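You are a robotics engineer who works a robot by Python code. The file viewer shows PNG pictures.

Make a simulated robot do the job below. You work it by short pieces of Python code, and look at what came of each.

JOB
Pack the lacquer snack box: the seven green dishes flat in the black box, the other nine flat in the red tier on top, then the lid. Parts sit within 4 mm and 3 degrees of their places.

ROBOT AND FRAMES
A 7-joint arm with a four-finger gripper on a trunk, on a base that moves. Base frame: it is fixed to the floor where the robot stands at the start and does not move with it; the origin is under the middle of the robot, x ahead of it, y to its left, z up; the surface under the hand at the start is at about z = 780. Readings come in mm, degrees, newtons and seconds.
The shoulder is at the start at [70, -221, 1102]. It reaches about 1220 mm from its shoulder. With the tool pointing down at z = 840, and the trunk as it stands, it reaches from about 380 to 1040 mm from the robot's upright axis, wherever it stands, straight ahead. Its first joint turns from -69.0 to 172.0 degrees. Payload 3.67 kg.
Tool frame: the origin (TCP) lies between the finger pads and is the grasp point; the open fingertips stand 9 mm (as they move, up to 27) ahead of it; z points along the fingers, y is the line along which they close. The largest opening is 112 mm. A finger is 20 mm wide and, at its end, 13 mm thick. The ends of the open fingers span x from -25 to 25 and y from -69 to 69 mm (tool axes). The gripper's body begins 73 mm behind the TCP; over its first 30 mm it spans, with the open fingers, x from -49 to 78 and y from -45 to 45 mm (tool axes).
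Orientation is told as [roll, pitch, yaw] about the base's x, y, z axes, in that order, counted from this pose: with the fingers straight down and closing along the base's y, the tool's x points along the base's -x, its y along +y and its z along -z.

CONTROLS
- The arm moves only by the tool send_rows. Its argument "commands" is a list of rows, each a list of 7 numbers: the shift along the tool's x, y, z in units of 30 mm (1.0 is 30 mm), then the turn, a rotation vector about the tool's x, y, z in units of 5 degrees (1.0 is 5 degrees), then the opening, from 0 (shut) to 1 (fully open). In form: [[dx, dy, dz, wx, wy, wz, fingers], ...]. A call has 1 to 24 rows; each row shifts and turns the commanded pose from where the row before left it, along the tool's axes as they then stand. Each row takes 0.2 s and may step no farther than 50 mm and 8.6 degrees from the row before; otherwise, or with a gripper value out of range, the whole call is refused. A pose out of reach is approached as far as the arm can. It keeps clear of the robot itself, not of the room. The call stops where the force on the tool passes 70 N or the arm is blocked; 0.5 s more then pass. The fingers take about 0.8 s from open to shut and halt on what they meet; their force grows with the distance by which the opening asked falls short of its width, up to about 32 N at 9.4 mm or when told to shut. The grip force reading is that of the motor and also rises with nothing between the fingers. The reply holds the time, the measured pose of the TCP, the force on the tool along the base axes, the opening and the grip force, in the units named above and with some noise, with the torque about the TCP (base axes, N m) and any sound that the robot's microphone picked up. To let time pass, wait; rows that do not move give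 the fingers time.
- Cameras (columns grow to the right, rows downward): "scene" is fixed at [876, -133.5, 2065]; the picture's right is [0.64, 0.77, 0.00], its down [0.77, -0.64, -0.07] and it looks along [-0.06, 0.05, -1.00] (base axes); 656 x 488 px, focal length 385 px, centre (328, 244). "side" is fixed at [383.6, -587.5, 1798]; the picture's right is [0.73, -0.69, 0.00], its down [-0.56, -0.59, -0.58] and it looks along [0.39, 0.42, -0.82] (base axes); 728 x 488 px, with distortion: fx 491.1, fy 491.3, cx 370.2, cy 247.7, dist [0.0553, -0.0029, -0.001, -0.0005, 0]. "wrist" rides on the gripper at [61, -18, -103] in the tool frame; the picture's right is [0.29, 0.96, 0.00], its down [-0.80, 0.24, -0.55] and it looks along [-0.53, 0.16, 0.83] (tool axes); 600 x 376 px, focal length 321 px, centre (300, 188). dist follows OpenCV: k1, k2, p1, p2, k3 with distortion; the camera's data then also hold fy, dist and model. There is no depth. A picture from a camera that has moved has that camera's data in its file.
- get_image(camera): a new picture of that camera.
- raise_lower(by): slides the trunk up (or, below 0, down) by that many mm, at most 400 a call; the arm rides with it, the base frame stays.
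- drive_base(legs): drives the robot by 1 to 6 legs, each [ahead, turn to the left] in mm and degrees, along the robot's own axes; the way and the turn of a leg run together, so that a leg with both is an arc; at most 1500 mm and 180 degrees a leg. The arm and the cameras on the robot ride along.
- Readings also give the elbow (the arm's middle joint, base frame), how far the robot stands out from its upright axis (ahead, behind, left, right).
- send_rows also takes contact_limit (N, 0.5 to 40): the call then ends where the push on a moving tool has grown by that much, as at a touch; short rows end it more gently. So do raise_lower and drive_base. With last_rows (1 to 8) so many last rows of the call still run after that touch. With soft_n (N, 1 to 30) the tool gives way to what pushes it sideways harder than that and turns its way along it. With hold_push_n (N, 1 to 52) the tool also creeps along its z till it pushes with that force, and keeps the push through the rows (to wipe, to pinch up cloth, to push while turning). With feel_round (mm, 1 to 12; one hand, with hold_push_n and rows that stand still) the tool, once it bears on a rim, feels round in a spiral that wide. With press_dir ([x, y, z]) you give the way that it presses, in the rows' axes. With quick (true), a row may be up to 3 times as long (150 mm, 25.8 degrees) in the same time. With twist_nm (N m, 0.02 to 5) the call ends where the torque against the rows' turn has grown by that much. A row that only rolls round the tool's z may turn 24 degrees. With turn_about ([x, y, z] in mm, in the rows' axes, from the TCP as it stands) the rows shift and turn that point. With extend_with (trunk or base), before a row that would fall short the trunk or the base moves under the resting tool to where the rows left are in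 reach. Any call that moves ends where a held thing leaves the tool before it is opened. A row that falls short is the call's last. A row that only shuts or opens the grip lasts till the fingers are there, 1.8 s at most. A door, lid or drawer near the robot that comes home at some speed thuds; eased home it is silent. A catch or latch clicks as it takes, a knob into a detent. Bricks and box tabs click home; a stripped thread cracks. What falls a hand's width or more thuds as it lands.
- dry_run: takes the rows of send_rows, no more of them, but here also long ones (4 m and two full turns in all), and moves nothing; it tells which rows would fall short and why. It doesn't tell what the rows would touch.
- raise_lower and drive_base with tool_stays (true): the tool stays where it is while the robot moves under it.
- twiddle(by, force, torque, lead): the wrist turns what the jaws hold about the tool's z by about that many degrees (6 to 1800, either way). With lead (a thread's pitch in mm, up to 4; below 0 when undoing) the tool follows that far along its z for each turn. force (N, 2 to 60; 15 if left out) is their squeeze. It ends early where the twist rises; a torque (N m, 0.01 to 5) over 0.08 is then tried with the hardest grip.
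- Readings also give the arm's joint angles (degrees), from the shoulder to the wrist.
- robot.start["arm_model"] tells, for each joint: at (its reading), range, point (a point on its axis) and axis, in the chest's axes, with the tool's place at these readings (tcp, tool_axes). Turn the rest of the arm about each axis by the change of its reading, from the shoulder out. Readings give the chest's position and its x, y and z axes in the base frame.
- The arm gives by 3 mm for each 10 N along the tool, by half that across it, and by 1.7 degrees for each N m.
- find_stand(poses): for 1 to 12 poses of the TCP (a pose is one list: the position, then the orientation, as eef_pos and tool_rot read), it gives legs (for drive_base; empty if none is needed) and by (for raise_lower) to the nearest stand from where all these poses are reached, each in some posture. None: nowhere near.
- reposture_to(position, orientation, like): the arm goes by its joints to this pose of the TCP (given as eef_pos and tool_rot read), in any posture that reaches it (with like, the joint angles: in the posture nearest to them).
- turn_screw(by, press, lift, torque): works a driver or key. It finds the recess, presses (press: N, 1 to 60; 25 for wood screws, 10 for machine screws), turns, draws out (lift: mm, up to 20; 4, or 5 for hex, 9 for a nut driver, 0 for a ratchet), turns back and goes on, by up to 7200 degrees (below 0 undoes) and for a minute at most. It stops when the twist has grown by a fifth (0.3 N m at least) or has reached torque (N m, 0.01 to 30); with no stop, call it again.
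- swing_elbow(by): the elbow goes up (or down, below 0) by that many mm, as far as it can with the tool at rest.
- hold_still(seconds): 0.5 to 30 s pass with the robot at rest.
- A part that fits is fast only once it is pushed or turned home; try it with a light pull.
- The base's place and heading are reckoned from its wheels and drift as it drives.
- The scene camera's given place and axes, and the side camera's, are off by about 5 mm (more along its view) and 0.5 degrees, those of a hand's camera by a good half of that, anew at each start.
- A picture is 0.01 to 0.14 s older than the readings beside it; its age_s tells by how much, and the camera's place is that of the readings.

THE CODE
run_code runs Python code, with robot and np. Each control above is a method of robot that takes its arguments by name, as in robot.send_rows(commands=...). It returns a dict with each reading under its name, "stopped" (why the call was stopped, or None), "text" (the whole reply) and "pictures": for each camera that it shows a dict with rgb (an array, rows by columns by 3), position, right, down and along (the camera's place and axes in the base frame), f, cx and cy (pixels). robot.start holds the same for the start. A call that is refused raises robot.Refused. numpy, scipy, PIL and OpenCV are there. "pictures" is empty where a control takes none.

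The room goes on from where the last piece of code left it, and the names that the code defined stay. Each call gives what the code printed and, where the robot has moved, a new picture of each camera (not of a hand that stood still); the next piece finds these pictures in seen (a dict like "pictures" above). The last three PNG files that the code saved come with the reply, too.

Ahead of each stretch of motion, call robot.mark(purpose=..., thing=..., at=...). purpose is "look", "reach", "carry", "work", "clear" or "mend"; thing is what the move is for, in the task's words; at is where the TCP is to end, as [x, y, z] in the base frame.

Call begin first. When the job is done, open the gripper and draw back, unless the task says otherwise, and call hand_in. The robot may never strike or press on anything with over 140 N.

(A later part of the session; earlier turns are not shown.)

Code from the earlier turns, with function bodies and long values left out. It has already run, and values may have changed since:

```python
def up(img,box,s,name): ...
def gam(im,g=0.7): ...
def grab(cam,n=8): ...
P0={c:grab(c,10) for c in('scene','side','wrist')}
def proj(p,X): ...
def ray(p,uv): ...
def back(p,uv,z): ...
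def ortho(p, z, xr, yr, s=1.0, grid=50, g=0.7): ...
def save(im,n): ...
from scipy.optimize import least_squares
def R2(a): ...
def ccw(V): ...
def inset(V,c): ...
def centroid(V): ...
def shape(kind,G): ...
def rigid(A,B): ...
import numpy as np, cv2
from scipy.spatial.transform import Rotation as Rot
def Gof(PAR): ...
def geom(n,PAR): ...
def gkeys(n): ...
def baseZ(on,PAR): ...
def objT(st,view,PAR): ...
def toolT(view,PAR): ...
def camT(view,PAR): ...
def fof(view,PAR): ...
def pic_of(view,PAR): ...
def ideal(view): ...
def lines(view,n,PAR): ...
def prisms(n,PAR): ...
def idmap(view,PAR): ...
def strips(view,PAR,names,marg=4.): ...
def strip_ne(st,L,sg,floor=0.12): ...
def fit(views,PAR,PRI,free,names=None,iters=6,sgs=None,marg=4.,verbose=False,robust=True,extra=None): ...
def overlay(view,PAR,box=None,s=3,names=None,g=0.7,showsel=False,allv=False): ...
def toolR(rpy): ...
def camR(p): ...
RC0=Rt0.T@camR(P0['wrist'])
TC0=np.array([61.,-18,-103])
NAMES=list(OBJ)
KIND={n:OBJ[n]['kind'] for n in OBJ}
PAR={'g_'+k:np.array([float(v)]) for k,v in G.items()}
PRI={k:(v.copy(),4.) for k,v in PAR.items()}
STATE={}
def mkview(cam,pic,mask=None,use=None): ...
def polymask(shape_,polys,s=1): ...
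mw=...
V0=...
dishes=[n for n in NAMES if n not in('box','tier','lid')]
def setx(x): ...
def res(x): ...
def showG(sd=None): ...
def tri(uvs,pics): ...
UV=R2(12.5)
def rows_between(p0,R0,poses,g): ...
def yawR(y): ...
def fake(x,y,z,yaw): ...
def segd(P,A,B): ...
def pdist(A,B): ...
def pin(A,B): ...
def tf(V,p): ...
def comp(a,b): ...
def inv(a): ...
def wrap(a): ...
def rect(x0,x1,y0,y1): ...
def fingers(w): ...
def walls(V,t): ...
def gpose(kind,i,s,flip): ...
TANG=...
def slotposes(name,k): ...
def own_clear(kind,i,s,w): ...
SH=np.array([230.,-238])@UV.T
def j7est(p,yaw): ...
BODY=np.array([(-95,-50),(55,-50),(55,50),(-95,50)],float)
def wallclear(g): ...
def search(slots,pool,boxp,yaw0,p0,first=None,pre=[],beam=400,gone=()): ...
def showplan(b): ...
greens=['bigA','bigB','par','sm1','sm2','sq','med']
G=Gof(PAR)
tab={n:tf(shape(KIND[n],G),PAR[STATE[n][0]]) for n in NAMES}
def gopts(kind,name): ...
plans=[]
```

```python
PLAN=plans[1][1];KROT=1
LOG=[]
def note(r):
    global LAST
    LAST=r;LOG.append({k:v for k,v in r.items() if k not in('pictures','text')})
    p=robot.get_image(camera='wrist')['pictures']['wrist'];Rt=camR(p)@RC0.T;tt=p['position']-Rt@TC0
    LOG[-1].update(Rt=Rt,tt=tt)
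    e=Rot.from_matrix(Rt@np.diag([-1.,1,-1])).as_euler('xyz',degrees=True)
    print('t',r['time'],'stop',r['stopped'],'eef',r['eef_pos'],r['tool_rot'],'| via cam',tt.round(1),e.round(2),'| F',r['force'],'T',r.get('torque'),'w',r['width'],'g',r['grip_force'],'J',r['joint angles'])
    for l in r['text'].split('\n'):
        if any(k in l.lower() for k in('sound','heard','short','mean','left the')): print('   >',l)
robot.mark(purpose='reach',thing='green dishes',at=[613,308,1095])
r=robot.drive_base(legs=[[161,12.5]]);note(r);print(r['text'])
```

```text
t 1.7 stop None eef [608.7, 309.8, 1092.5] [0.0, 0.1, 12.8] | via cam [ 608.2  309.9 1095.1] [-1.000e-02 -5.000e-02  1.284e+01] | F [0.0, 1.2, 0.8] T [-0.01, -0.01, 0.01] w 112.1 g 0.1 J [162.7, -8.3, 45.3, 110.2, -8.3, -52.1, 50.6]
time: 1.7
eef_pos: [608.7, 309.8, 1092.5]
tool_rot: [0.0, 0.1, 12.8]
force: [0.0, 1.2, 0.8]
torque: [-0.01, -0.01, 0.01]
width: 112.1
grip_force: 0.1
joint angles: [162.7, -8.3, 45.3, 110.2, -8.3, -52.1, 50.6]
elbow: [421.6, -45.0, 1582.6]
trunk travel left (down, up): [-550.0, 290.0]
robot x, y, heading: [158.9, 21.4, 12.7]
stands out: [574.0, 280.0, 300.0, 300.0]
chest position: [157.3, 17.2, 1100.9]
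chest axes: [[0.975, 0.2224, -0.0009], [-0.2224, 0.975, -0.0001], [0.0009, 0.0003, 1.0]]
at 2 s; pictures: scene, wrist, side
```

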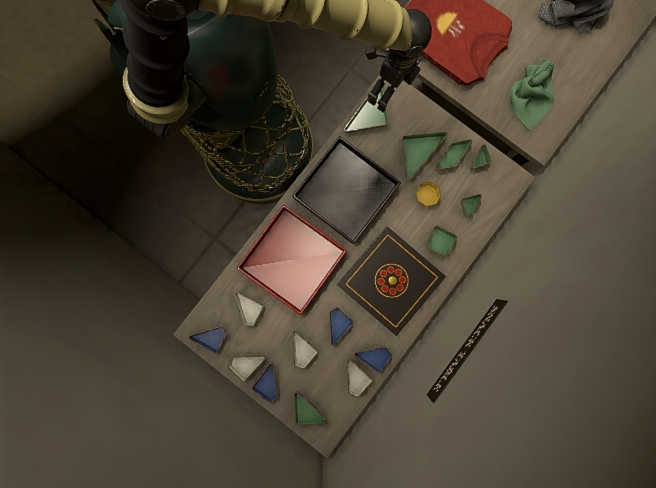

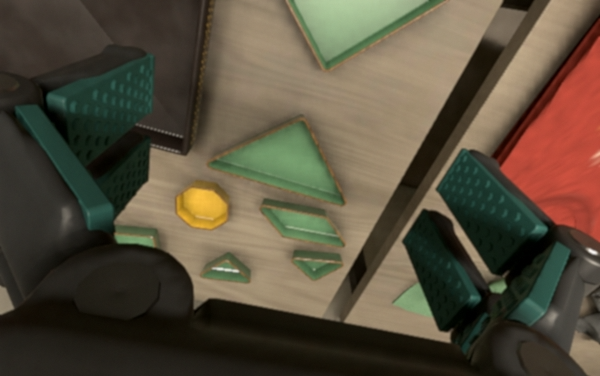

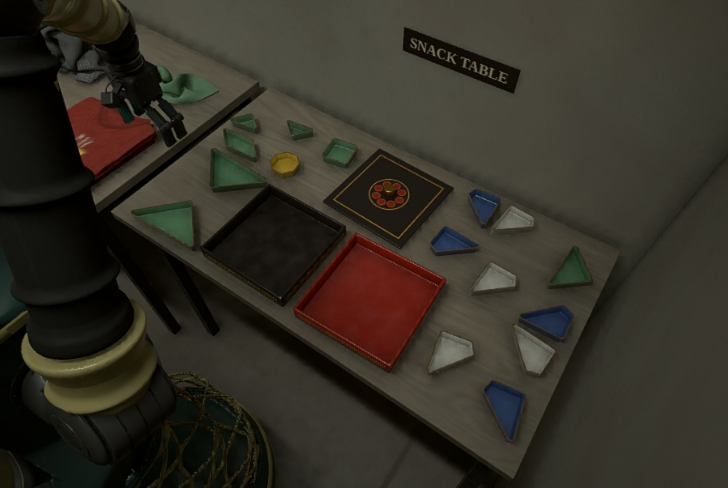

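```python
VIEWS=list(V0)
V0[2]['ekey']='e_start';PAR['e_start']=np.zeros(6);PRI['e_start']=(np.zeros(6),np.array([3,3,.7,.05,.05,.3]))
mw2=mw.copy()
v=mkview('wrist',grab('wrist',12),mw2,use=['bigA','bigB','par','sm1','sm2','oct','box']);VIEWS.append(v)
def cur():
    p=robot.get_image(camera='wrist')['pictures']['wrist'];Rt=camR(p)@RC0.T;return p['position']-Rt@TC0,Rt
def yawof(R,near=None):
    U=R@np.diag([-1.,1,-1]);y=np.degrees(np.arctan2(U[1,0]-U[0,1],U[0,0]+U[1,1]))
    return y if near is None else near+wrap(y-near)
def ease(N):
    r=min(2.5,N/2.);t=np.arange(N)+.5;w=np.minimum(np.minimum(t,N-t)/r,1.);return np.cumsum(w)/w.sum()
def ss(x): x=np.clip(x,0,1);return x*x*(3-2*x)
def slerp(R0,R1,s,dyaw=None):
    y0=yawof(R0);dy=wrap(yawof(R1)-y0) if dyaw is None else dyaw
    Z=lambda a:Rot.from_euler('z',a,degrees=True).as_matrix()
    e=Rot.from_matrix((Z(dy)@R0).T@R1).as_rotvec()
    return Z(dy*s)@R0@Rot.from_rotvec(e*s).as_matrix()
def path(p0,R0,p1,R1,zs=None,lead=0,nup=3,ndn=3,dyaw=None,vmax=47.,bulge=None):
    for N in range(2,60):
        s=np.r_[np.zeros(lead),ease(N)];M=len(s);k=np.arange(1,M+1)
        if zs is None: z=p0[2]+(p1[2]-p0[2])*s
        else: z=p0[2]+(zs-p0[2])*ss(k/nup)+(p1[2]-zs)*ss((k-(M-ndn))/ndn)
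        P_=[(np.array([*(p0[:2]+(p1[:2]-p0[:2])*a+(0 if bulge is None else np.array(bulge)*4*a*(1-a))),b]),slerp(R0,R1,a,dyaw)) for a,b in zip(s,z)]
        rw=np.array(rows_between(p0,R0,P_,0))
        if np.linalg.norm(rw[:,:3],axis=1).max()*30<=vmax and np.linalg.norm(rw[:,3:6],axis=1).max()*5<=8.5 and (zs is None or M>=nup+ndn-1): return P_
    raise ValueError('no path')
def send(P_,g,check=True,**kw):
    p0,R0=cur();rows=rows_between(p0,R0,P_,g)
    if check:
        t=robot.dry_run(commands=rows[:24])['text']
        if 'every row is in reach' not in t: print('DRY:',t);raise RuntimeError('reach')
    for a in range(0,len(rows),24):
        r=robot.send_rows(commands=rows[a:a+24],**kw)
        if r['stopped']: break
    note(r);return r
def refit_free(): return ['cam_scene','cam_side','cam_wrist','e_start']+[n+'_0' for n in NAMES]
sd=fit(VIEWS,PAR,PRI,refit_free(),iters=6,marg=3,sgs=[1.5])
print([(c,PAR[c].round(2)) for c in('cam_scene','cam_side','cam_wrist','e_start')])
o=PLAN[0];gp=comp(PAR[STATE[o['dish']][0]],gpose(KIND[o['dish']],o['side'],o['s'],o['flip']));print(gp)
p0,R0=cur();p1=np.array([gp[0],gp[1],865.]);R1=yawR(gp[2])
robot.mark(purpose='reach',thing='large green triangle dish',at=[float(gp[0]),float(gp[1]),816.])
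P_=path(p0,R0,p1,R1);print(len(P_))
r=send(P_,np.maximum(np.linspace(1,-0.3,len(P_)),14/112))
```

```text
[('cam_scene', array([ 0.51,  1.02, -9.69,  0.41,  0.08, -0.11,  0.44])), ('cam_side', array([ 0.37, -2.58, -4.  , -0.  , -0.12,  0.06,  0.21])), ('cam_wrist', array([ 0.16,  0.17,  2.6 ,  0.34, -0.07,  0.03,  0.06])), ('e_start', array([-1.43, -0.01, -0.25,  0.  , -0.04,  0.1 ]))]
[732.12517378 323.78011178 -34.4627049 ]
8
t 3.9 stop None eef [730.7, 325.3, 865.0] [-0.2, 0.2, -34.3] | via cam [730.1 324.3 866. ] [  0.05   0.1  -34.56] | F [0.1, 0.5, 0.4] T [0.03, 0.03, 0.01] w 13.7 g 0.0 J [138.2, -15.3, 33.7, 102.5, -20.1, -36.5, 98.7]
at 4 s; pictures: scene, wrist, side
```

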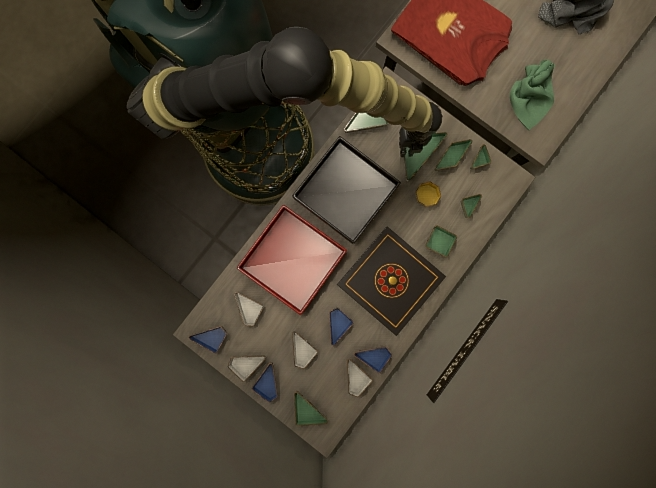

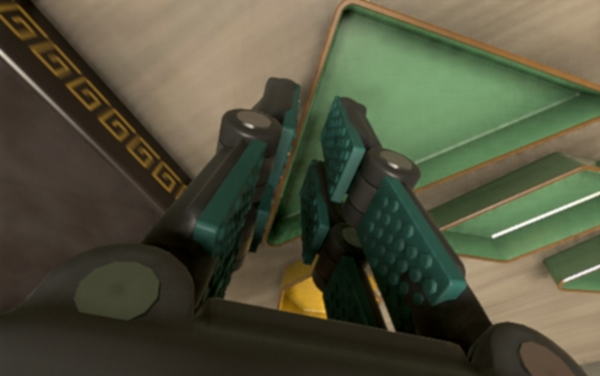

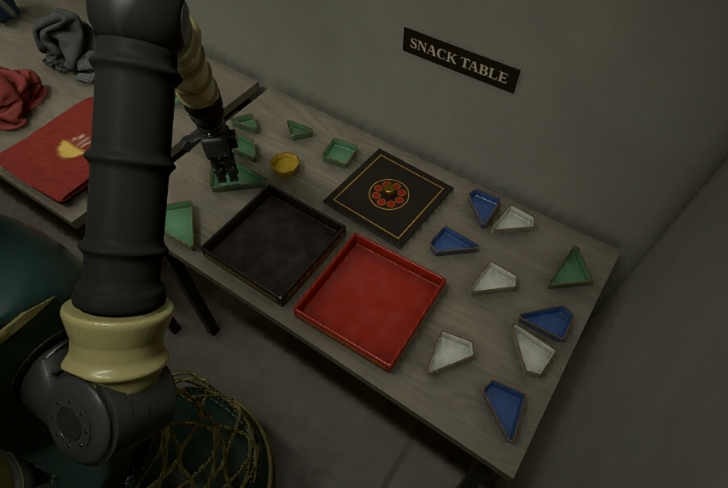

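```python
pw=grab('wrist',16);v=mkview('wrist',pw,None,use=['bigB','par','box','sm1']);VH=v
up(gam(np.clip(pw['rgb'],0,255),0.6),(0,0,600,376),3,'a.png')
save(overlay(v,PAR,None,3,allv=False),'b.png')
up(gam(np.clip(pw['rgb'],0,255),0.6),(200,60,440,280),6,'c.png')
```

```text
at 4 s; pictures: a.png, b.png, c.png
```

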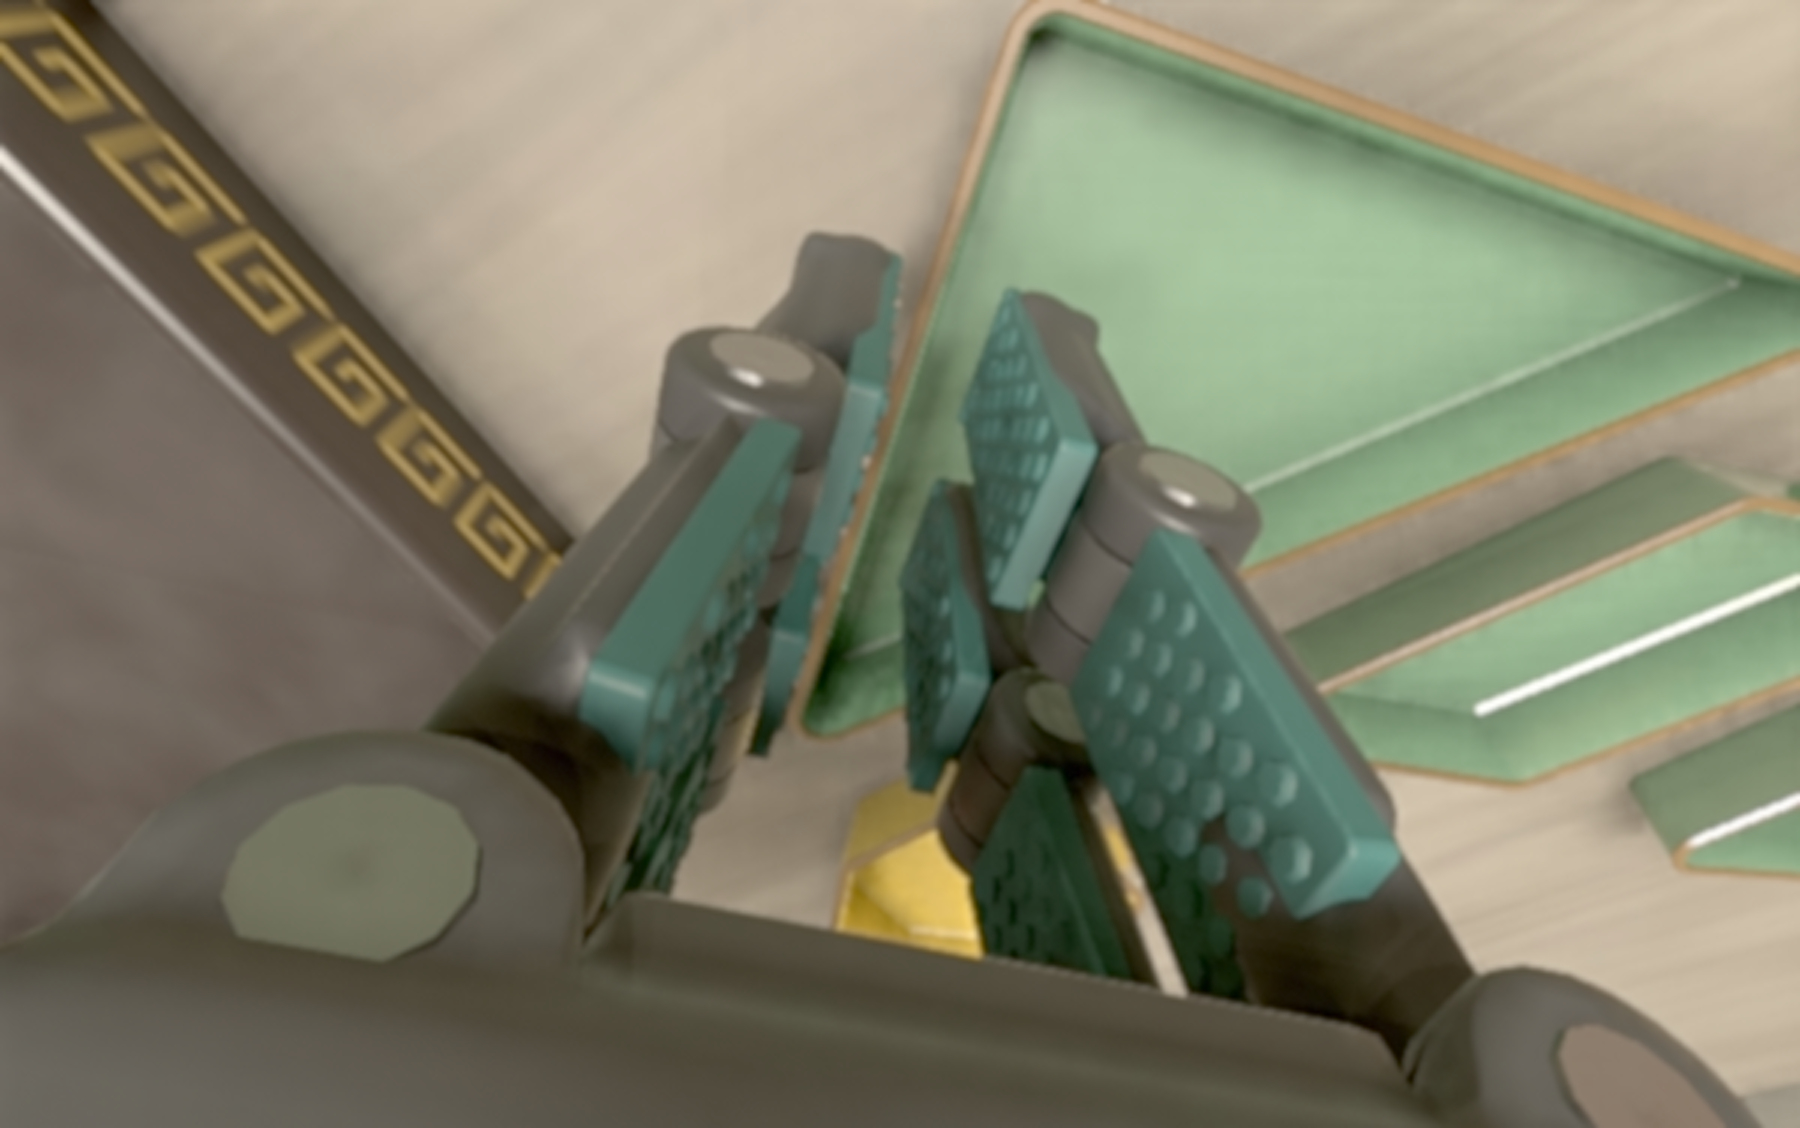

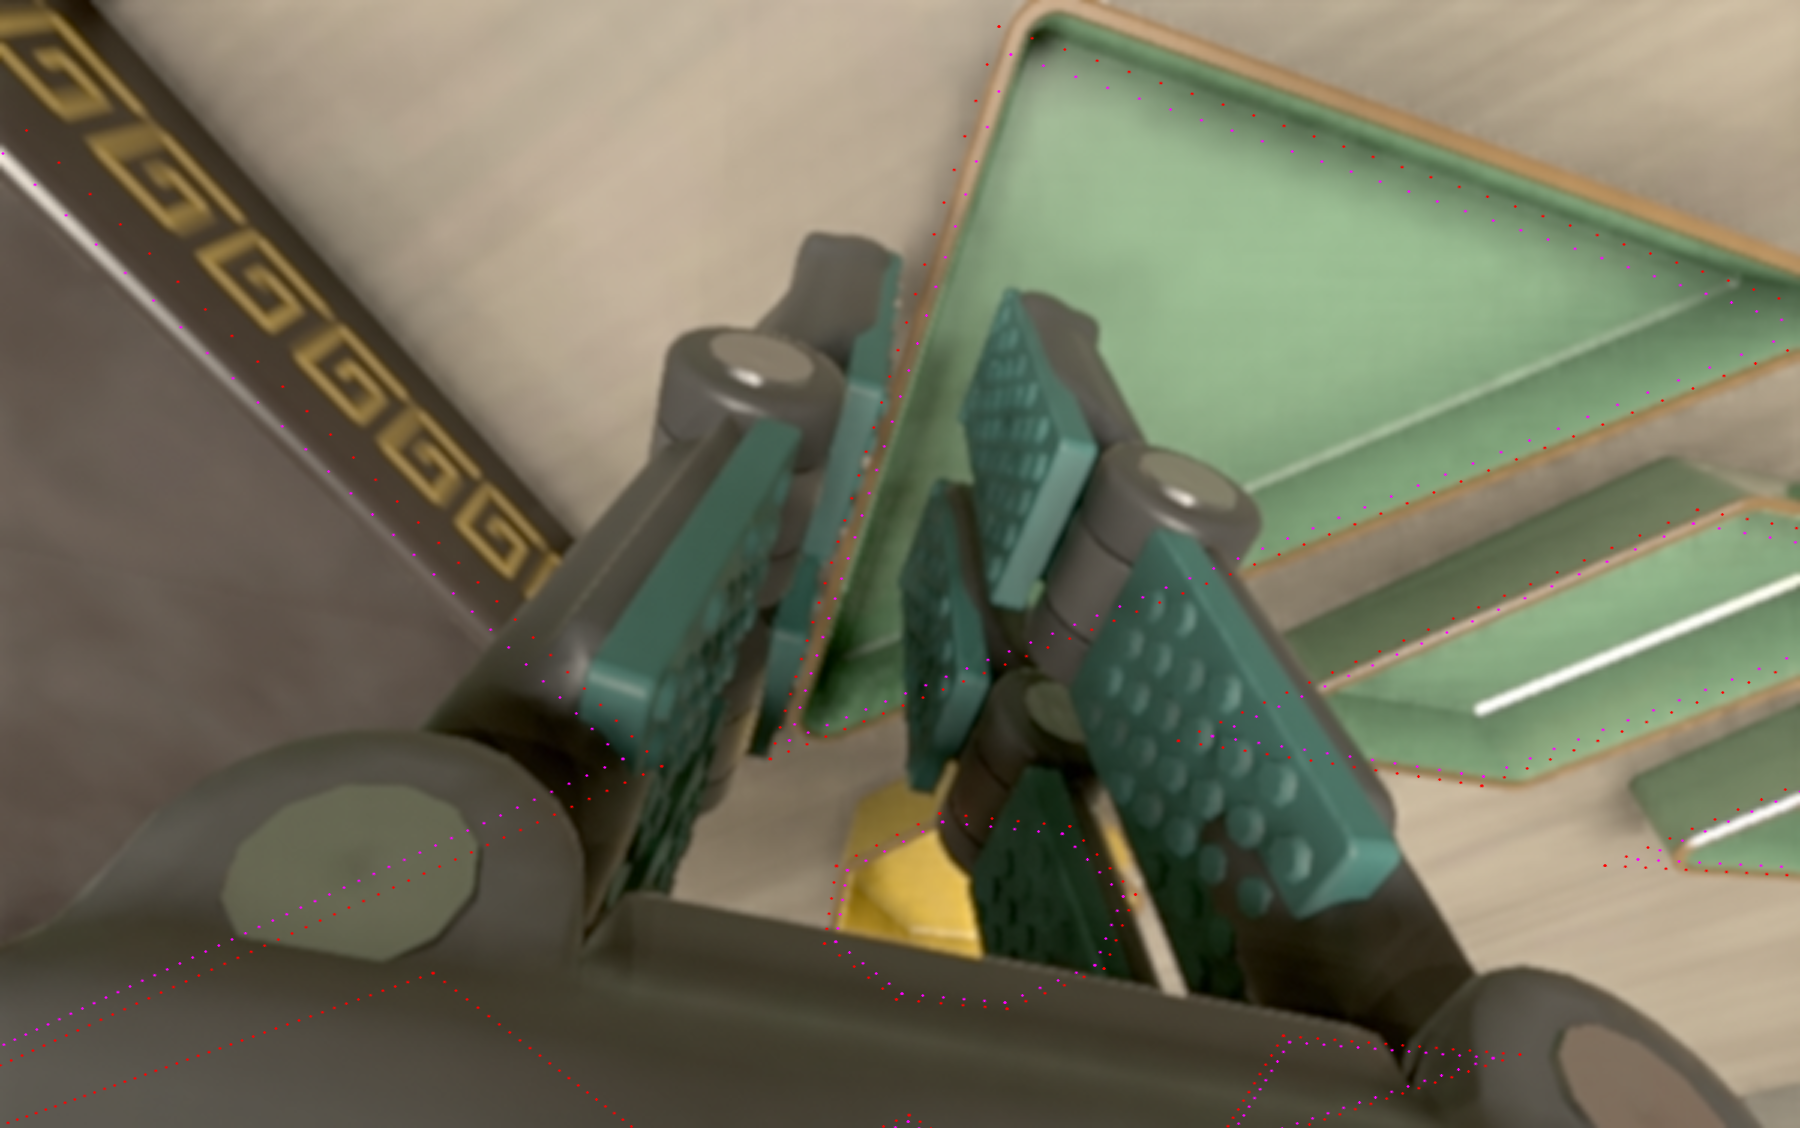

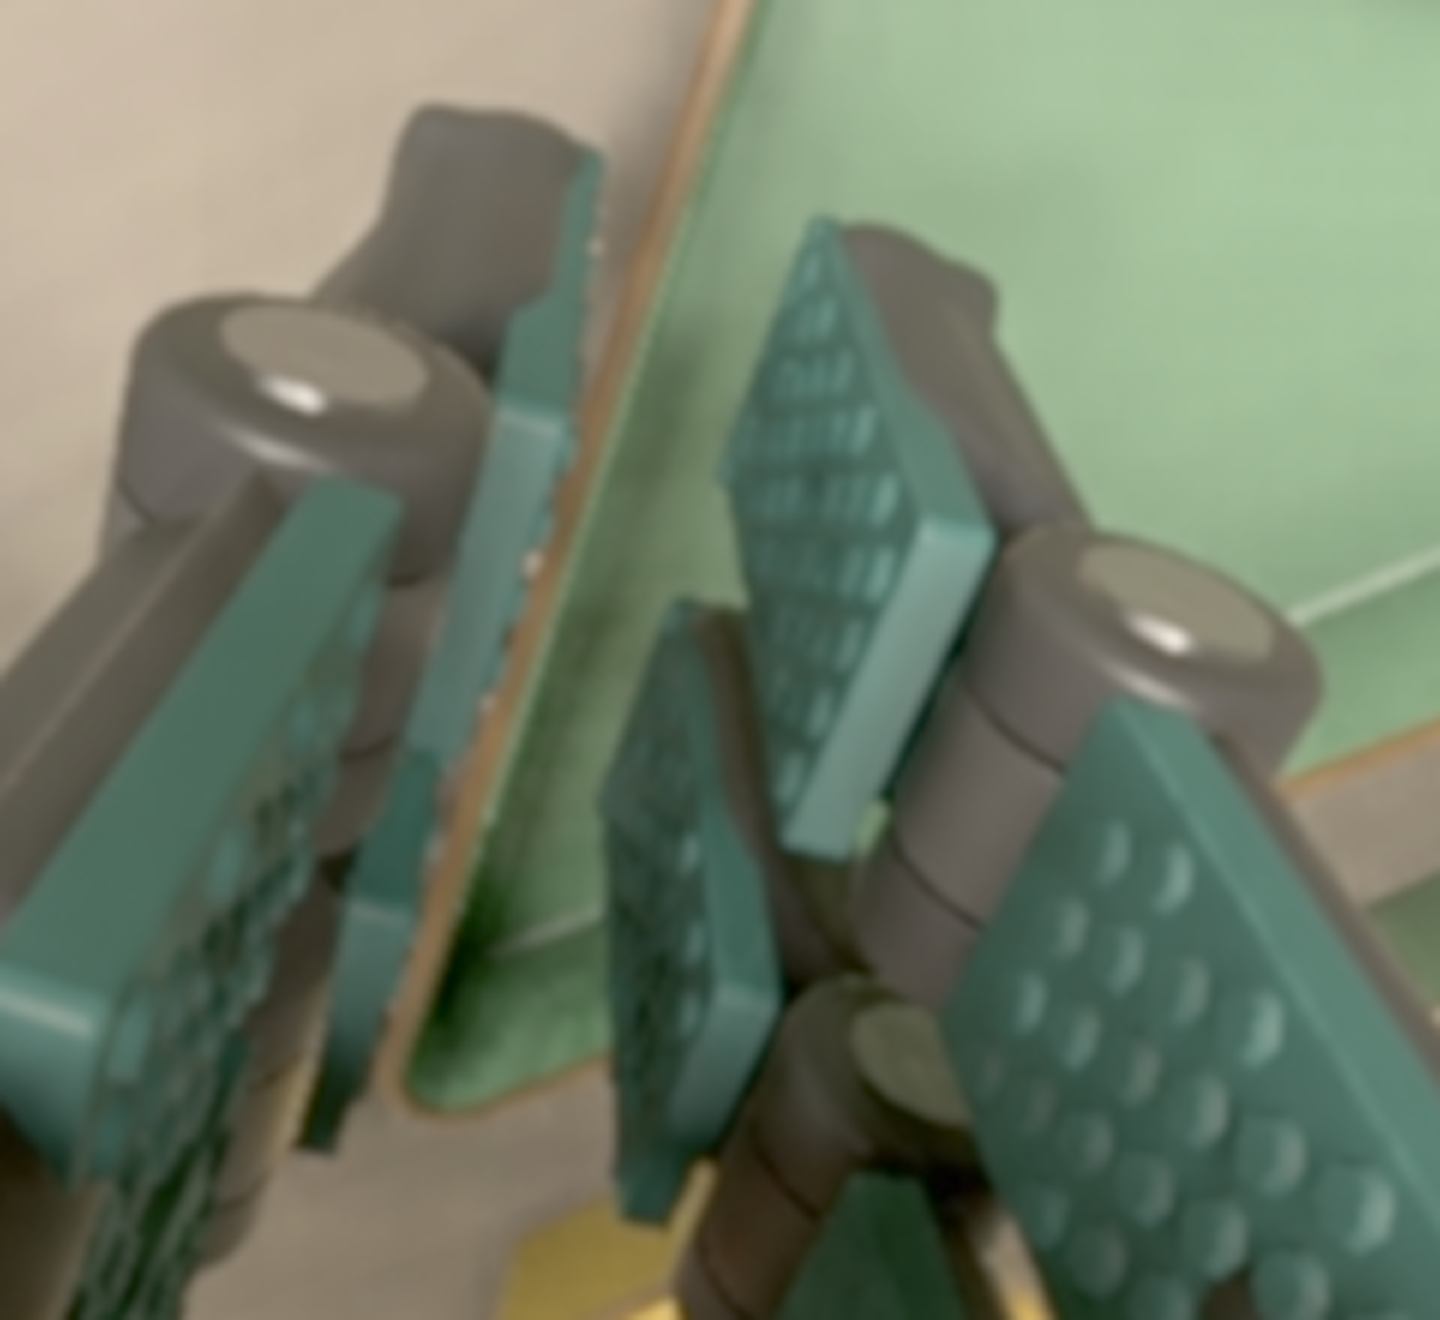

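```python
def toolpic(e=None):
    e=PAR['cam_wrist'] if e is None else e
    R=Rot.from_rotvec(np.radians(e[3:6])).as_matrix()@RC0;return dict(position=TC0+e[:3],right=R[:,0],down=R[:,1],along=R[:,2],f=321.2*(1+e[6]/100),cx=300.,cy=188.)
fo=[(153.5,55),(152.5,111),(150,137.5),(148.5,180),(462.5,148.5),(437,188.5),(424,209),(402.5,240)]
fc=[(335.3,95.8),(319.7,139.2),(312.5,160),(299.7,194.2),(300.5,85)]
tp=toolpic(np.zeros(7))
print(back(tp,np.array(fo),9.).round(1));print(back(tp,np.array(fc),27.).round(1))
mh=polymask((376,600),[[(0,935),(60,905),(160,800),(280,735),(420,715),(510,615),(640,440),(660,335),(750,315),(795,225),(870,230),(910,255),(900,400),(860,520),(815,640),(780,760),(745,780),(690,890),(900,930),(895,570),(930,470),(950,410),(1005,280),(1060,290),(1110,315),(1150,435),(1270,490),(1255,575),(1400,800),(1410,870),(1480,960),(1560,960),(1700,1030),(1800,1100),(1800,1128),(0,1128)]],3)
mh=cv2.dilate(mh.astype(np.uint8),np.ones((3,3),np.uint8))>0
VH['mask']=mh;VIEWS.append(VH)
im=gam(np.clip(P0['wrist']['rgb'],0,255),0.6)
a=cv2.resize(im[35:215,100:190],None,fx=6,fy=6,interpolation=cv2.INTER_CUBIC);b=cv2.resize(im[110:290,380:500],None,fx=6,fy=6,interpolation=cv2.INTER_CUBIC)
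save(np.hstack([a,b]),'a.png')
```

```text
[[ 26.  -57.8   9. ]
 [  6.3 -57.2   9. ]
 [ -4.7 -57.7   9. ]
 [-24.5 -57.5   9. ]
 [ 25.5  58.3   9. ]
 [  6.2  58.4   9. ]
 [ -5.1  58.5   9. ]
 [-24.3  57.9   9. ]]
[[ 25.7   7.6  27. ]
 [  5.6   7.7  27. ]
 [ -5.2   7.9  27. ]
 [-25.2   7.8  27. ]
 [ 25.8  -7.3  27. ]]
at 4 s; pictures: a.png
```

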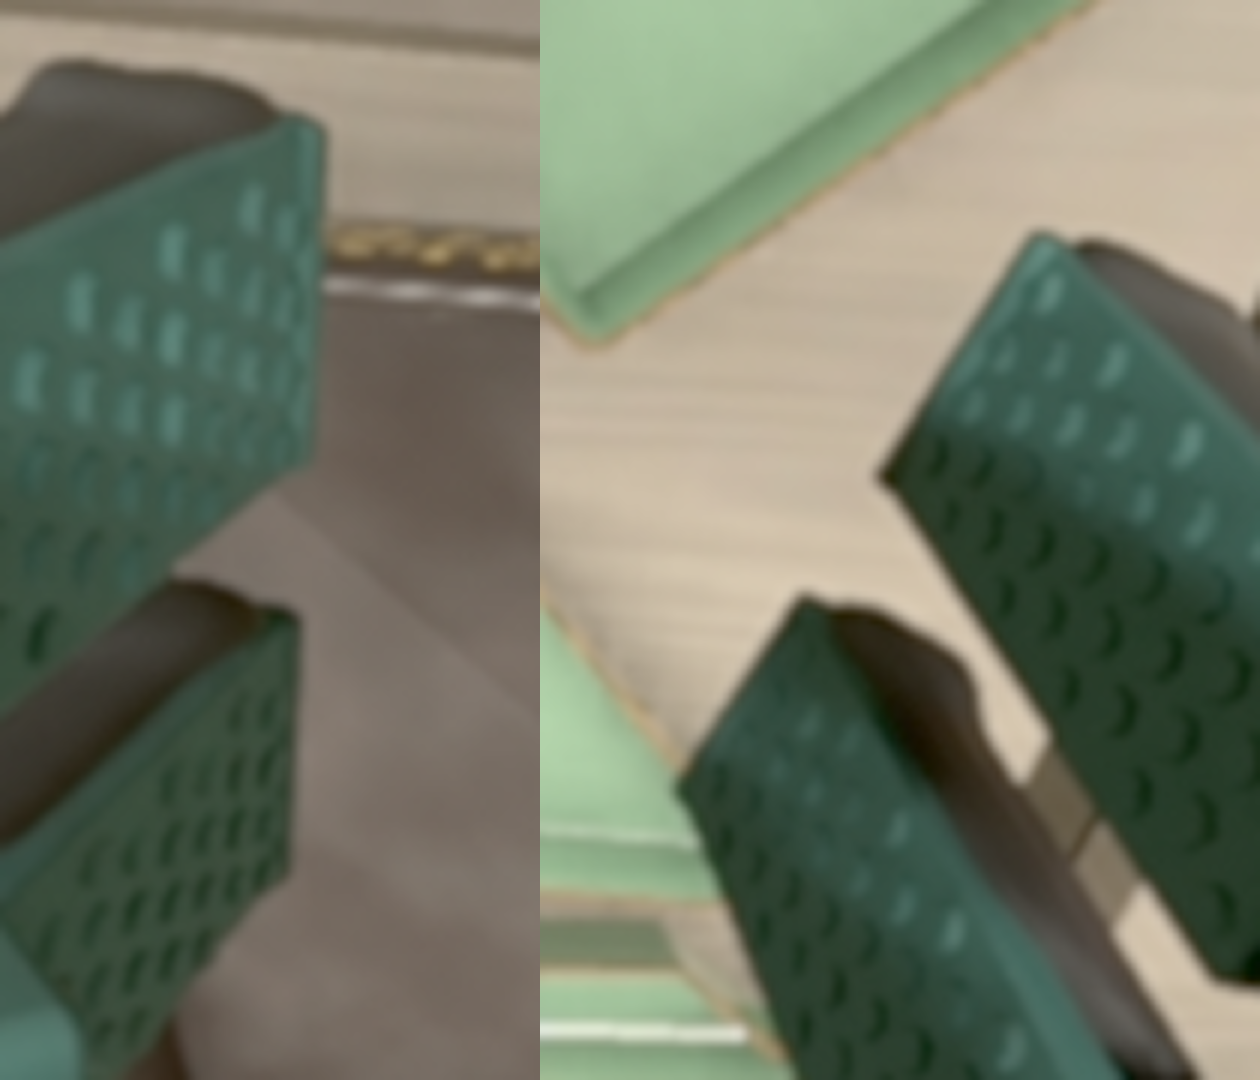

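```python
def fres(e):
    tp=toolpic(e);A=back(tp,np.array(fo),9.);B=back(tp,np.array(fc),27.)
    return np.array([A[:,0].mean()/.5,A[:,1].mean()/.25,B[:4,0].mean()/.5,(B[0,1]+B[4,1])/2/.3,(A[[0,1,4,5],0].mean()-A[[2,3,6,7],0].mean()-30.4)/.5,(A[[0,4],1].sum()-A[[3,7],1].sum())/2/.4,(A[:4,0].mean()-A[4:,0].mean())/.4])
def fextra(A,b,idx,PAR):
    if 'cam_wrist' not in idx: return
    e=PAR['cam_wrist'];r=fres(e);J=np.stack([(fres(e+1e-3*np.eye(7)[i])-r)/1e-3 for i in range(7)],1);sl=slice(idx['cam_wrist'],idx['cam_wrist']+7)
    A[sl,sl]+=J.T@J;b[sl]-=J.T@r
PAR['cam_wrist'][:]=0;PRI['cam_wrist']=(np.zeros(7),np.array([2.5,2.5,2.5,.3,.3,.3,.3]))
PAR['g_H'][0]=22;PRI['g_z0']=(np.array([780.]),3.)
print(fres(PAR['cam_wrist']).round(1))
X=back(pic_of(VH,PAR),np.array([(1400/3,120/3),(1700/3,240/3)]),802.);print(X)
for z in(798,802,806,810):
    pic=pic_of(VH,PAR);l1=back(pic,np.array([(1100,12),(1780,268)])/3,z)[:,:2];l2=back(pic,np.array([(1003,80),(805,700)])/3,z)[:,:2];l3=back(pic,np.array([(1260,570),(1790,357)])/3,z)[:,:2]
    Ls=[np.cross([*l[0],1],[*l[1],1]) for l in(l1,l2,l3)];Cn=[np.cross(Ls[i],Ls[(i+1)%3]) for i in range(3)];Cn=np.array([c[:2]/c[2] for c in Cn])
    print(z,Cn.round(1).tolist(),[round(float(np.linalg.norm(Cn[i]-Cn[i-1])),1) for i in range(3)])
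print(tf(inset(shape('big',Gof(PAR)),1.5),PAR['bigB_0']))
save(overlay(VIEWS[3],PAR,(100,0,500,320),4,allv=False),'a.png')
```

```text
[1.3 1.4 0.4 0.5 0.5 0.1 0.4]
[[718.6527581  411.98954871 802.        ]
 [753.72621514 460.00956074 802.        ]]
798 [[683.3, 360.9], [824.4, 264.9], [781.0, 499.0]] [169.2, 170.6, 238.1]
802 [[683.0, 360.5], [820.8, 266.8], [778.4, 495.4]] [165.2, 166.6, 232.5]
806 [[682.7, 360.1], [817.2, 268.6], [775.8, 491.8]] [161.3, 162.6, 227.0]
810 [[682.4, 359.7], [813.6, 270.4], [773.2, 488.2]] [157.3, 158.7, 221.4]
[[815.61072008 266.48206134]
 [775.61835312 481.4804443 ]
 [688.11534512 353.98506934]]
at 4 s; pictures: a.png
```

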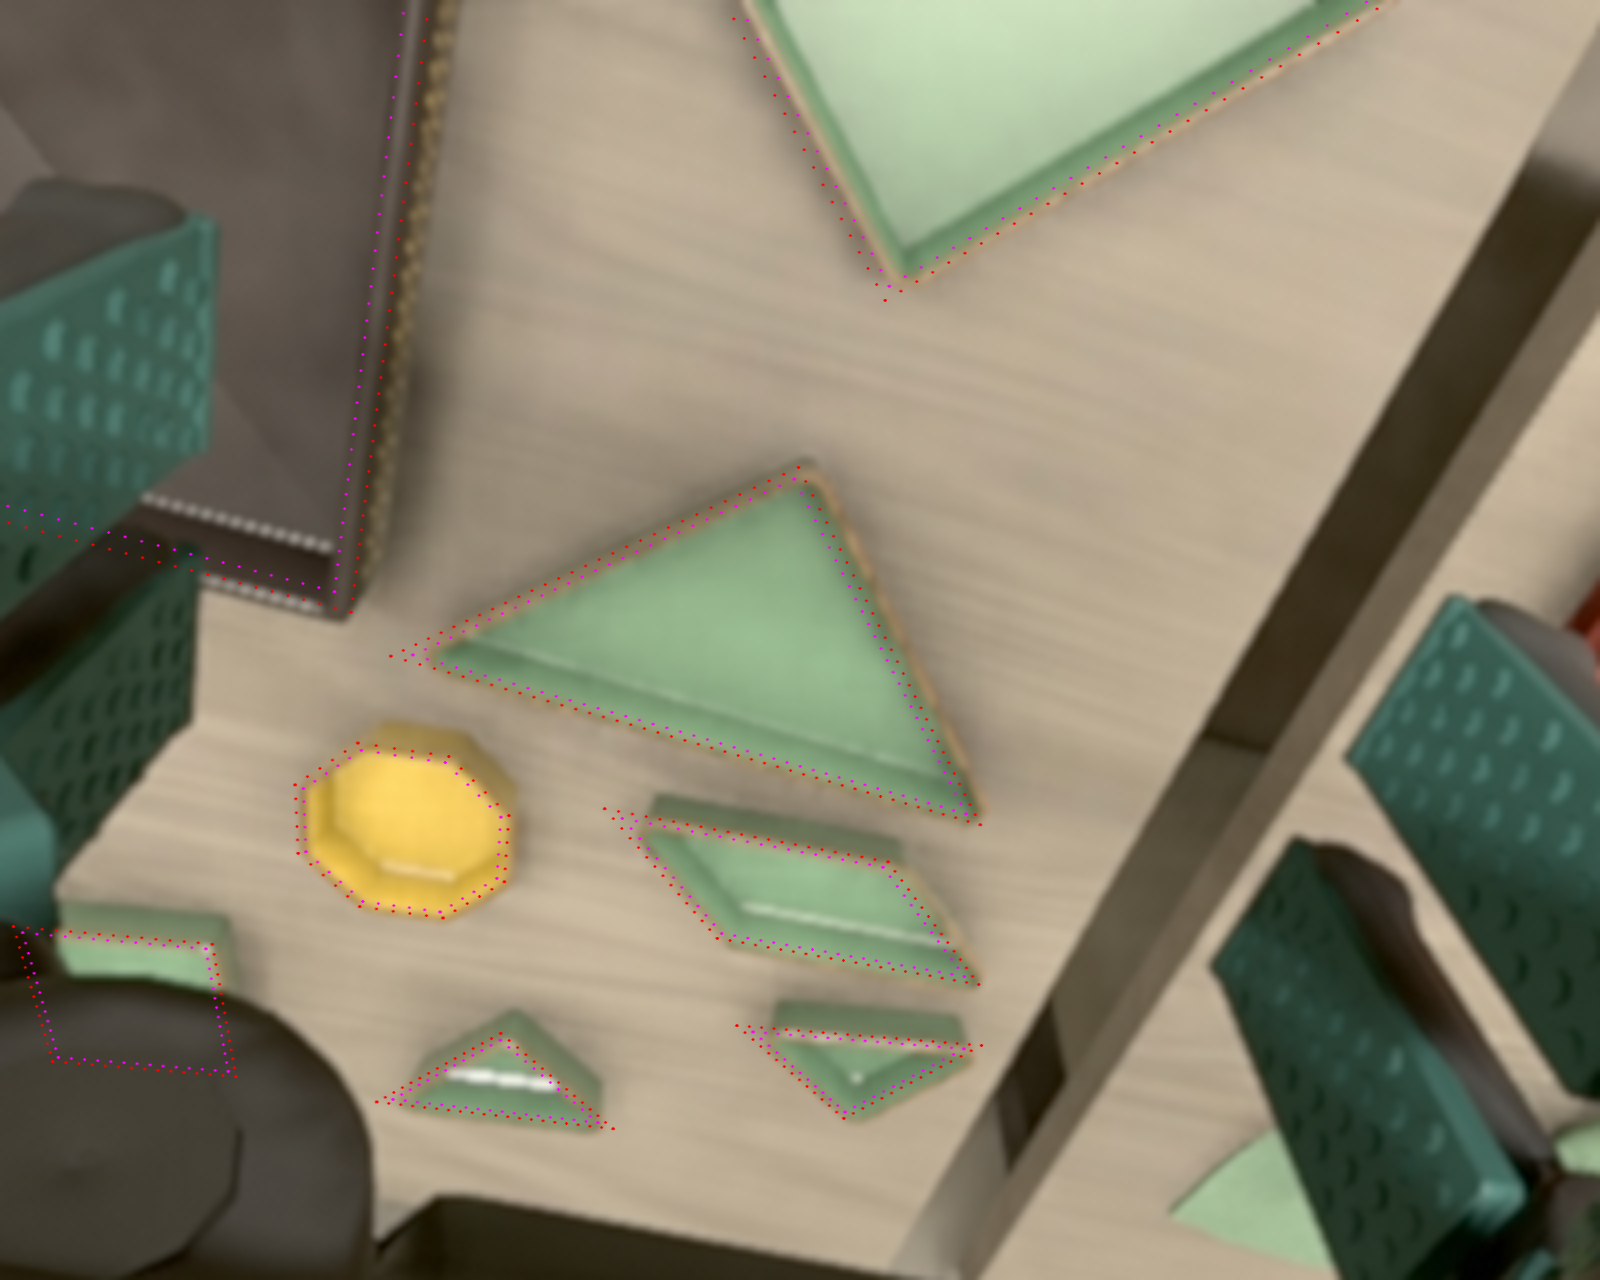

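```python
from scipy.ndimage import map_coordinates,gaussian_filter
def goldmap(view):
    if '_gold' not in view:
        I=gaussian_filter(view['pic']['rgb'].astype(float),(0.6,0.6,0));s=I.sum(-1)+20
        view['_gold']=((I[...,0]-I[...,2])+0.7*(I[...,0]-I[...,1]))/s
    return view['_gold']
def rimline(view,n,PAR):
    V,t,zb,zf,zt=geom(n,PAR);Ro,to=objT(view['state'][n],view,PAR);C=inset(V,t/2)
    return np.c_[C,np.full(len(C),zt-0.7)]@Ro.T+to
def ridges(view,PAR,names,Rg=14,thr=0.012):
    g=goldmap(view);pic=pic_of(view,PAR);h,w=g.shape;out=[];ID=idmap(view,PAR)
    mk=view['mask'] if view.get('mask') is not None else np.zeros((h,w),bool)
    for n in names:
        if n not in view['state'] or KIND[n] in('box','tier','lid','oct'): continue
        C=rimline(view,n,PAR);j=NAMES.index(n)
        for i in range(len(C)):
            a,b=C[i],C[(i+1)%len(C)];L=np.linalg.norm(b-a);u=np.linspace(min(10/L,.25),1-min(10/L,.25),60)[:,None];X=a+u*(b-a)
            zc=(X-pic['position'])@pic['along'];X=X[zc>30];zc=zc[zc>30]
            if len(X)<5: continue
            q=proj(pic,X);ok=(q[:,0]>4)&(q[:,0]<w-4)&(q[:,1]>4)&(q[:,1]<h-4);q=q[ok];zc=zc[ok]
            if len(q)<5: continue
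            iy,ix=q[:,1].astype(int),q[:,0].astype(int);ok=~mk[iy,ix]&((ID[iy,ix]//32==j)|(ID[iy,ix]<0));q=q[ok];zc=zc[ok]
            if len(q)<5 or np.linalg.norm(q[-1]-q[0])<14: continue
            e=(q[-1]-q[0]);ln=np.linalg.norm(e);e/=ln;nn=np.array([-e[1],e[0]]);s=((q-q[0])@e)/ln*2-1
            wd=max(3*pic['f']/np.median(zc)*0.55+1.2,2.2)
            offs=np.arange(-Rg-8,Rg+8.01,.25);Pq=q[:,None]+offs[None,:,None]*nn
            smp=lambda d:map_coordinates(g,[Pq[...,1]+d*nn[1]-.5,Pq[...,0]+d*nn[0]-.5],order=1,mode='nearest')
            g0,gl,gr=smp(0),smp(-wd),smp(wd);resp=np.clip(g0-np.maximum(gl,gr),-.02,.08)
            resp*=~(map_coordinates(mk.astype(float),[Pq[...,1]-.5,Pq[...,0]-.5],order=0,cval=1)>0)
            best=(-1,0,0);base=np.arange(32,len(offs)-32)
            for tl in np.arange(-min(7,Rg,ln*.06),min(7,Rg,ln*.06)+.01,.25):
                sh=np.round(tl*s*4).astype(int);sc=resp[np.arange(len(q))[:,None],base[None]+sh[:,None]].mean(0);k=np.argmax(sc)
                if sc[k]>best[0]: best=(sc[k],offs[base[k]],tl)
            if best[0]>thr: out.append(dict(n=n,i=i,q=np.array([q[0]+nn*(best[1]-best[2]),q[-1]+nn*(best[1]+best[2])]),sc=best[0],off=best[1],ln=ln))
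    return out
def ridgefit(views,PAR,PRI,free,names=None,Rg=14,extra=None,verbose=True,sig=0.5):
    M=[(v,ridges(v,PAR,names or v.get('use') or list(v['state']),Rg if v['cam']=='wrist' else 2)) for v in views]
    x0=np.concatenate([PAR[k] for k in free])
    def res(x):
        o=0
        for k in free: PAR[k][:]=x[o:o+len(PAR[k])];o+=len(PAR[k])
        r=[]
        for v,ms in M:
            pic=pic_of(v,PAR);C={n:rimline(v,n,PAR) for n in {m['n'] for m in ms}}
            for m in ms:
                c=C[m['n']];nr=np.cross(c[m['i']]-pic['position'],c[(m['i']+1)%len(c)]-pic['position']);nr/=np.hypot(nr@pic['right'],nr@pic['down'])
                r+=list(ray(pic,m['q'])@nr*pic['f']/sig)
        res.n=len(r);o=0
        for k in free:
            m,sd=PRI.get(k,(x0[o:o+len(PAR[k])],15.));r+=list((PAR[k]-m)/sd);o+=len(PAR[k])
        if 'cam_wrist' in free: r+=list(fres(PAR['cam_wrist']))
        return np.array(r)
    s=least_squares(res,x0,loss='soft_l1',max_nfev=25);r=res(s.x)[:res.n].reshape(-1,2)*sig
    if verbose:
        k=0
        for v,ms in M:
            print(v['cam'],' '.join(f"{m['n']}{m['i']}:{m['off']:.1f}>({r[k+a,0]:.1f},{r[k+a,1]:.1f})" for a,m in enumerate(ms)));k+=len(ms)
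    sd=np.sqrt(np.diag(np.linalg.inv(s.jac.T@s.jac)));o=0;out={}
    for k in free: out[k]=sd[o:o+len(PAR[k])];o+=len(PAR[k])
    return out
PAR['g_z0'][0]=784;PRI['g_z0']=(np.array([782.]),10.);PRI['g_L']=(np.array([238.]),10.)
for rep in range(2):
    sd=ridgefit(VIEWS[2:],PAR,PRI,['cam_wrist','e_start','g_z0','g_L','g_c']+[n+'_0' for n in('bigA','bigB','par','sm1','sm2')],Rg=16 if rep==0 else 5)
    showG(sd);print(PAR['cam_wrist'].round(2),PAR['e_start'].round(2))
save(overlay(VH,PAR,None,3,allv=True),'b.png')
```

```text
wrist bigA0:5.0>(-0.8,0.1) bigA1:-0.5>(0.1,0.0) bigA2:2.0>(0.4,-0.3) bigB0:2.2>(0.5,1.6) bigB1:4.5>(0.4,0.5) bigB2:0.5>(0.3,0.5) par0:0.8>(1.0,-0.2) par1:0.2>(-0.5,1.2) par2:3.0>(1.4,0.5) par3:3.2>(-0.2,0.5) sm10:12.0>(11.6,14.0)
wrist bigA1:-1.8>(-0.1,-0.2) bigA2:1.8>(-0.1,-0.1) bigB0:1.5>(-0.1,1.1) bigB1:5.5>(-0.4,0.4) bigB2:0.5>(-0.1,0.1) par0:1.5>(0.9,-0.1) par1:-0.5>(-0.1,0.8) par2:2.8>(0.5,1.0) par3:4.5>(-0.2,0.4) sm10:0.8>(0.9,1.4) sm11:0.2>(-0.0,1.2) sm21:2.0>(-0.1,0.1) sm22:0.5>(0.1,-0.1)
wrist bigB0:4.2>(-2.4,0.4) bigB1:16.0>(3.2,-1.3) bigB2:-2.5>(0.6,-0.8) par0:-0.8>(0.3,-0.4) par1:-0.8>(-0.2,-1.8) par2:6.5>(-0.0,-0.6) par3:8.5>(0.1,-1.8) sm10:-4.5>(-1.3,-0.8) sm11:1.0>(-1.1,0.2)
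{'L': ((239.03), (4.05)), 'c': ((-0.75), (0.79)), 'Ro': (46.0), 'c2': (2.5), 'L2': (238.0), 't': (3.0), 'H': (22.0), 'fl': (3.0), 'W': (253.0), 'tb': (6.0), 'Hb': (33.8), 'flb': (6.0), 'Hr': (40.76), 'flr': (9.0), 'Hl': (7.49), 'Wl': (253.87), 'z0': ((781.18), (2.08)), 'foot': (4.0), 'tl': (5.0), 'tx': (0.0), 'ty': (0.0)}
[-0.44  0.43  1.38  0.23 -0.31 -0.02  0.2 ] [-2.66 -0.01  0.16  0.01 -0.    0.15]
wrist bigA0:-0.5>(-0.8,0.0) bigA1:0.0>(0.0,0.1) bigA2:0.0>(0.4,-0.3) bigB0:1.2>(1.3,1.2) bigB1:0.5>(0.5,0.6) bigB2:0.5>(0.6,0.4) par0:0.5>(1.0,-0.0) par2:0.8>(1.4,0.3) par3:0.0>(-0.3,0.3) sm10:1.5>(0.5,2.2)
wrist bigA1:-0.2>(-0.2,-0.2) bigA2:0.0>(-0.0,-0.3) bigB0:0.8>(0.2,0.9) bigB1:-0.2>(-0.3,0.2) bigB2:0.0>(-0.0,0.1) par0:0.2>(1.0,0.0) par1:0.2>(-0.0,0.3) par2:0.8>(0.4,0.6) par3:-0.2>(-0.8,0.5) sm10:1.2>(0.9,1.9) sm11:0.8>(-0.1,1.0) sm21:0.0>(-0.4,0.4) sm22:-0.2>(0.3,-0.3)
wrist bigB0:-1.2>(-2.0,0.1) bigB1:3.8>(0.1,-0.1) bigB2:-0.2>(0.3,-1.8) par0:-0.2>(-0.0,-0.3) par1:-1.0>(0.3,-0.8) par2:-0.2>(-0.1,-0.9) sm10:-1.2>(-1.3,-0.5) sm11:-0.5>(-0.8,0.3)
{'L': ((237.36), (3.82)), 'c': ((-0.75), (0.72)), 'Ro': (46.0), 'c2': (2.5), 'L2': (238.0), 't': (3.0), 'H': (22.0), 'fl': (3.0), 'W': (253.0), 'tb': (6.0), 'Hb': (33.8), 'flb': (6.0), 'Hr': (40.76), 'flr': (9.0), 'Hl': (7.49), 'Wl': (253.87), 'z0': ((783.77), (1.88)), 'foot': (4.0), 'tl': (5.0), 'tx': (0.0), 'ty': (0.0)}
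[-1.04 -0.13  1.82 -0.01 -0.19 -0.12  0.1 ] [-1.96  0.27  0.24  0.01 -0.01  0.17]
at 4 s; pictures: b.png
```

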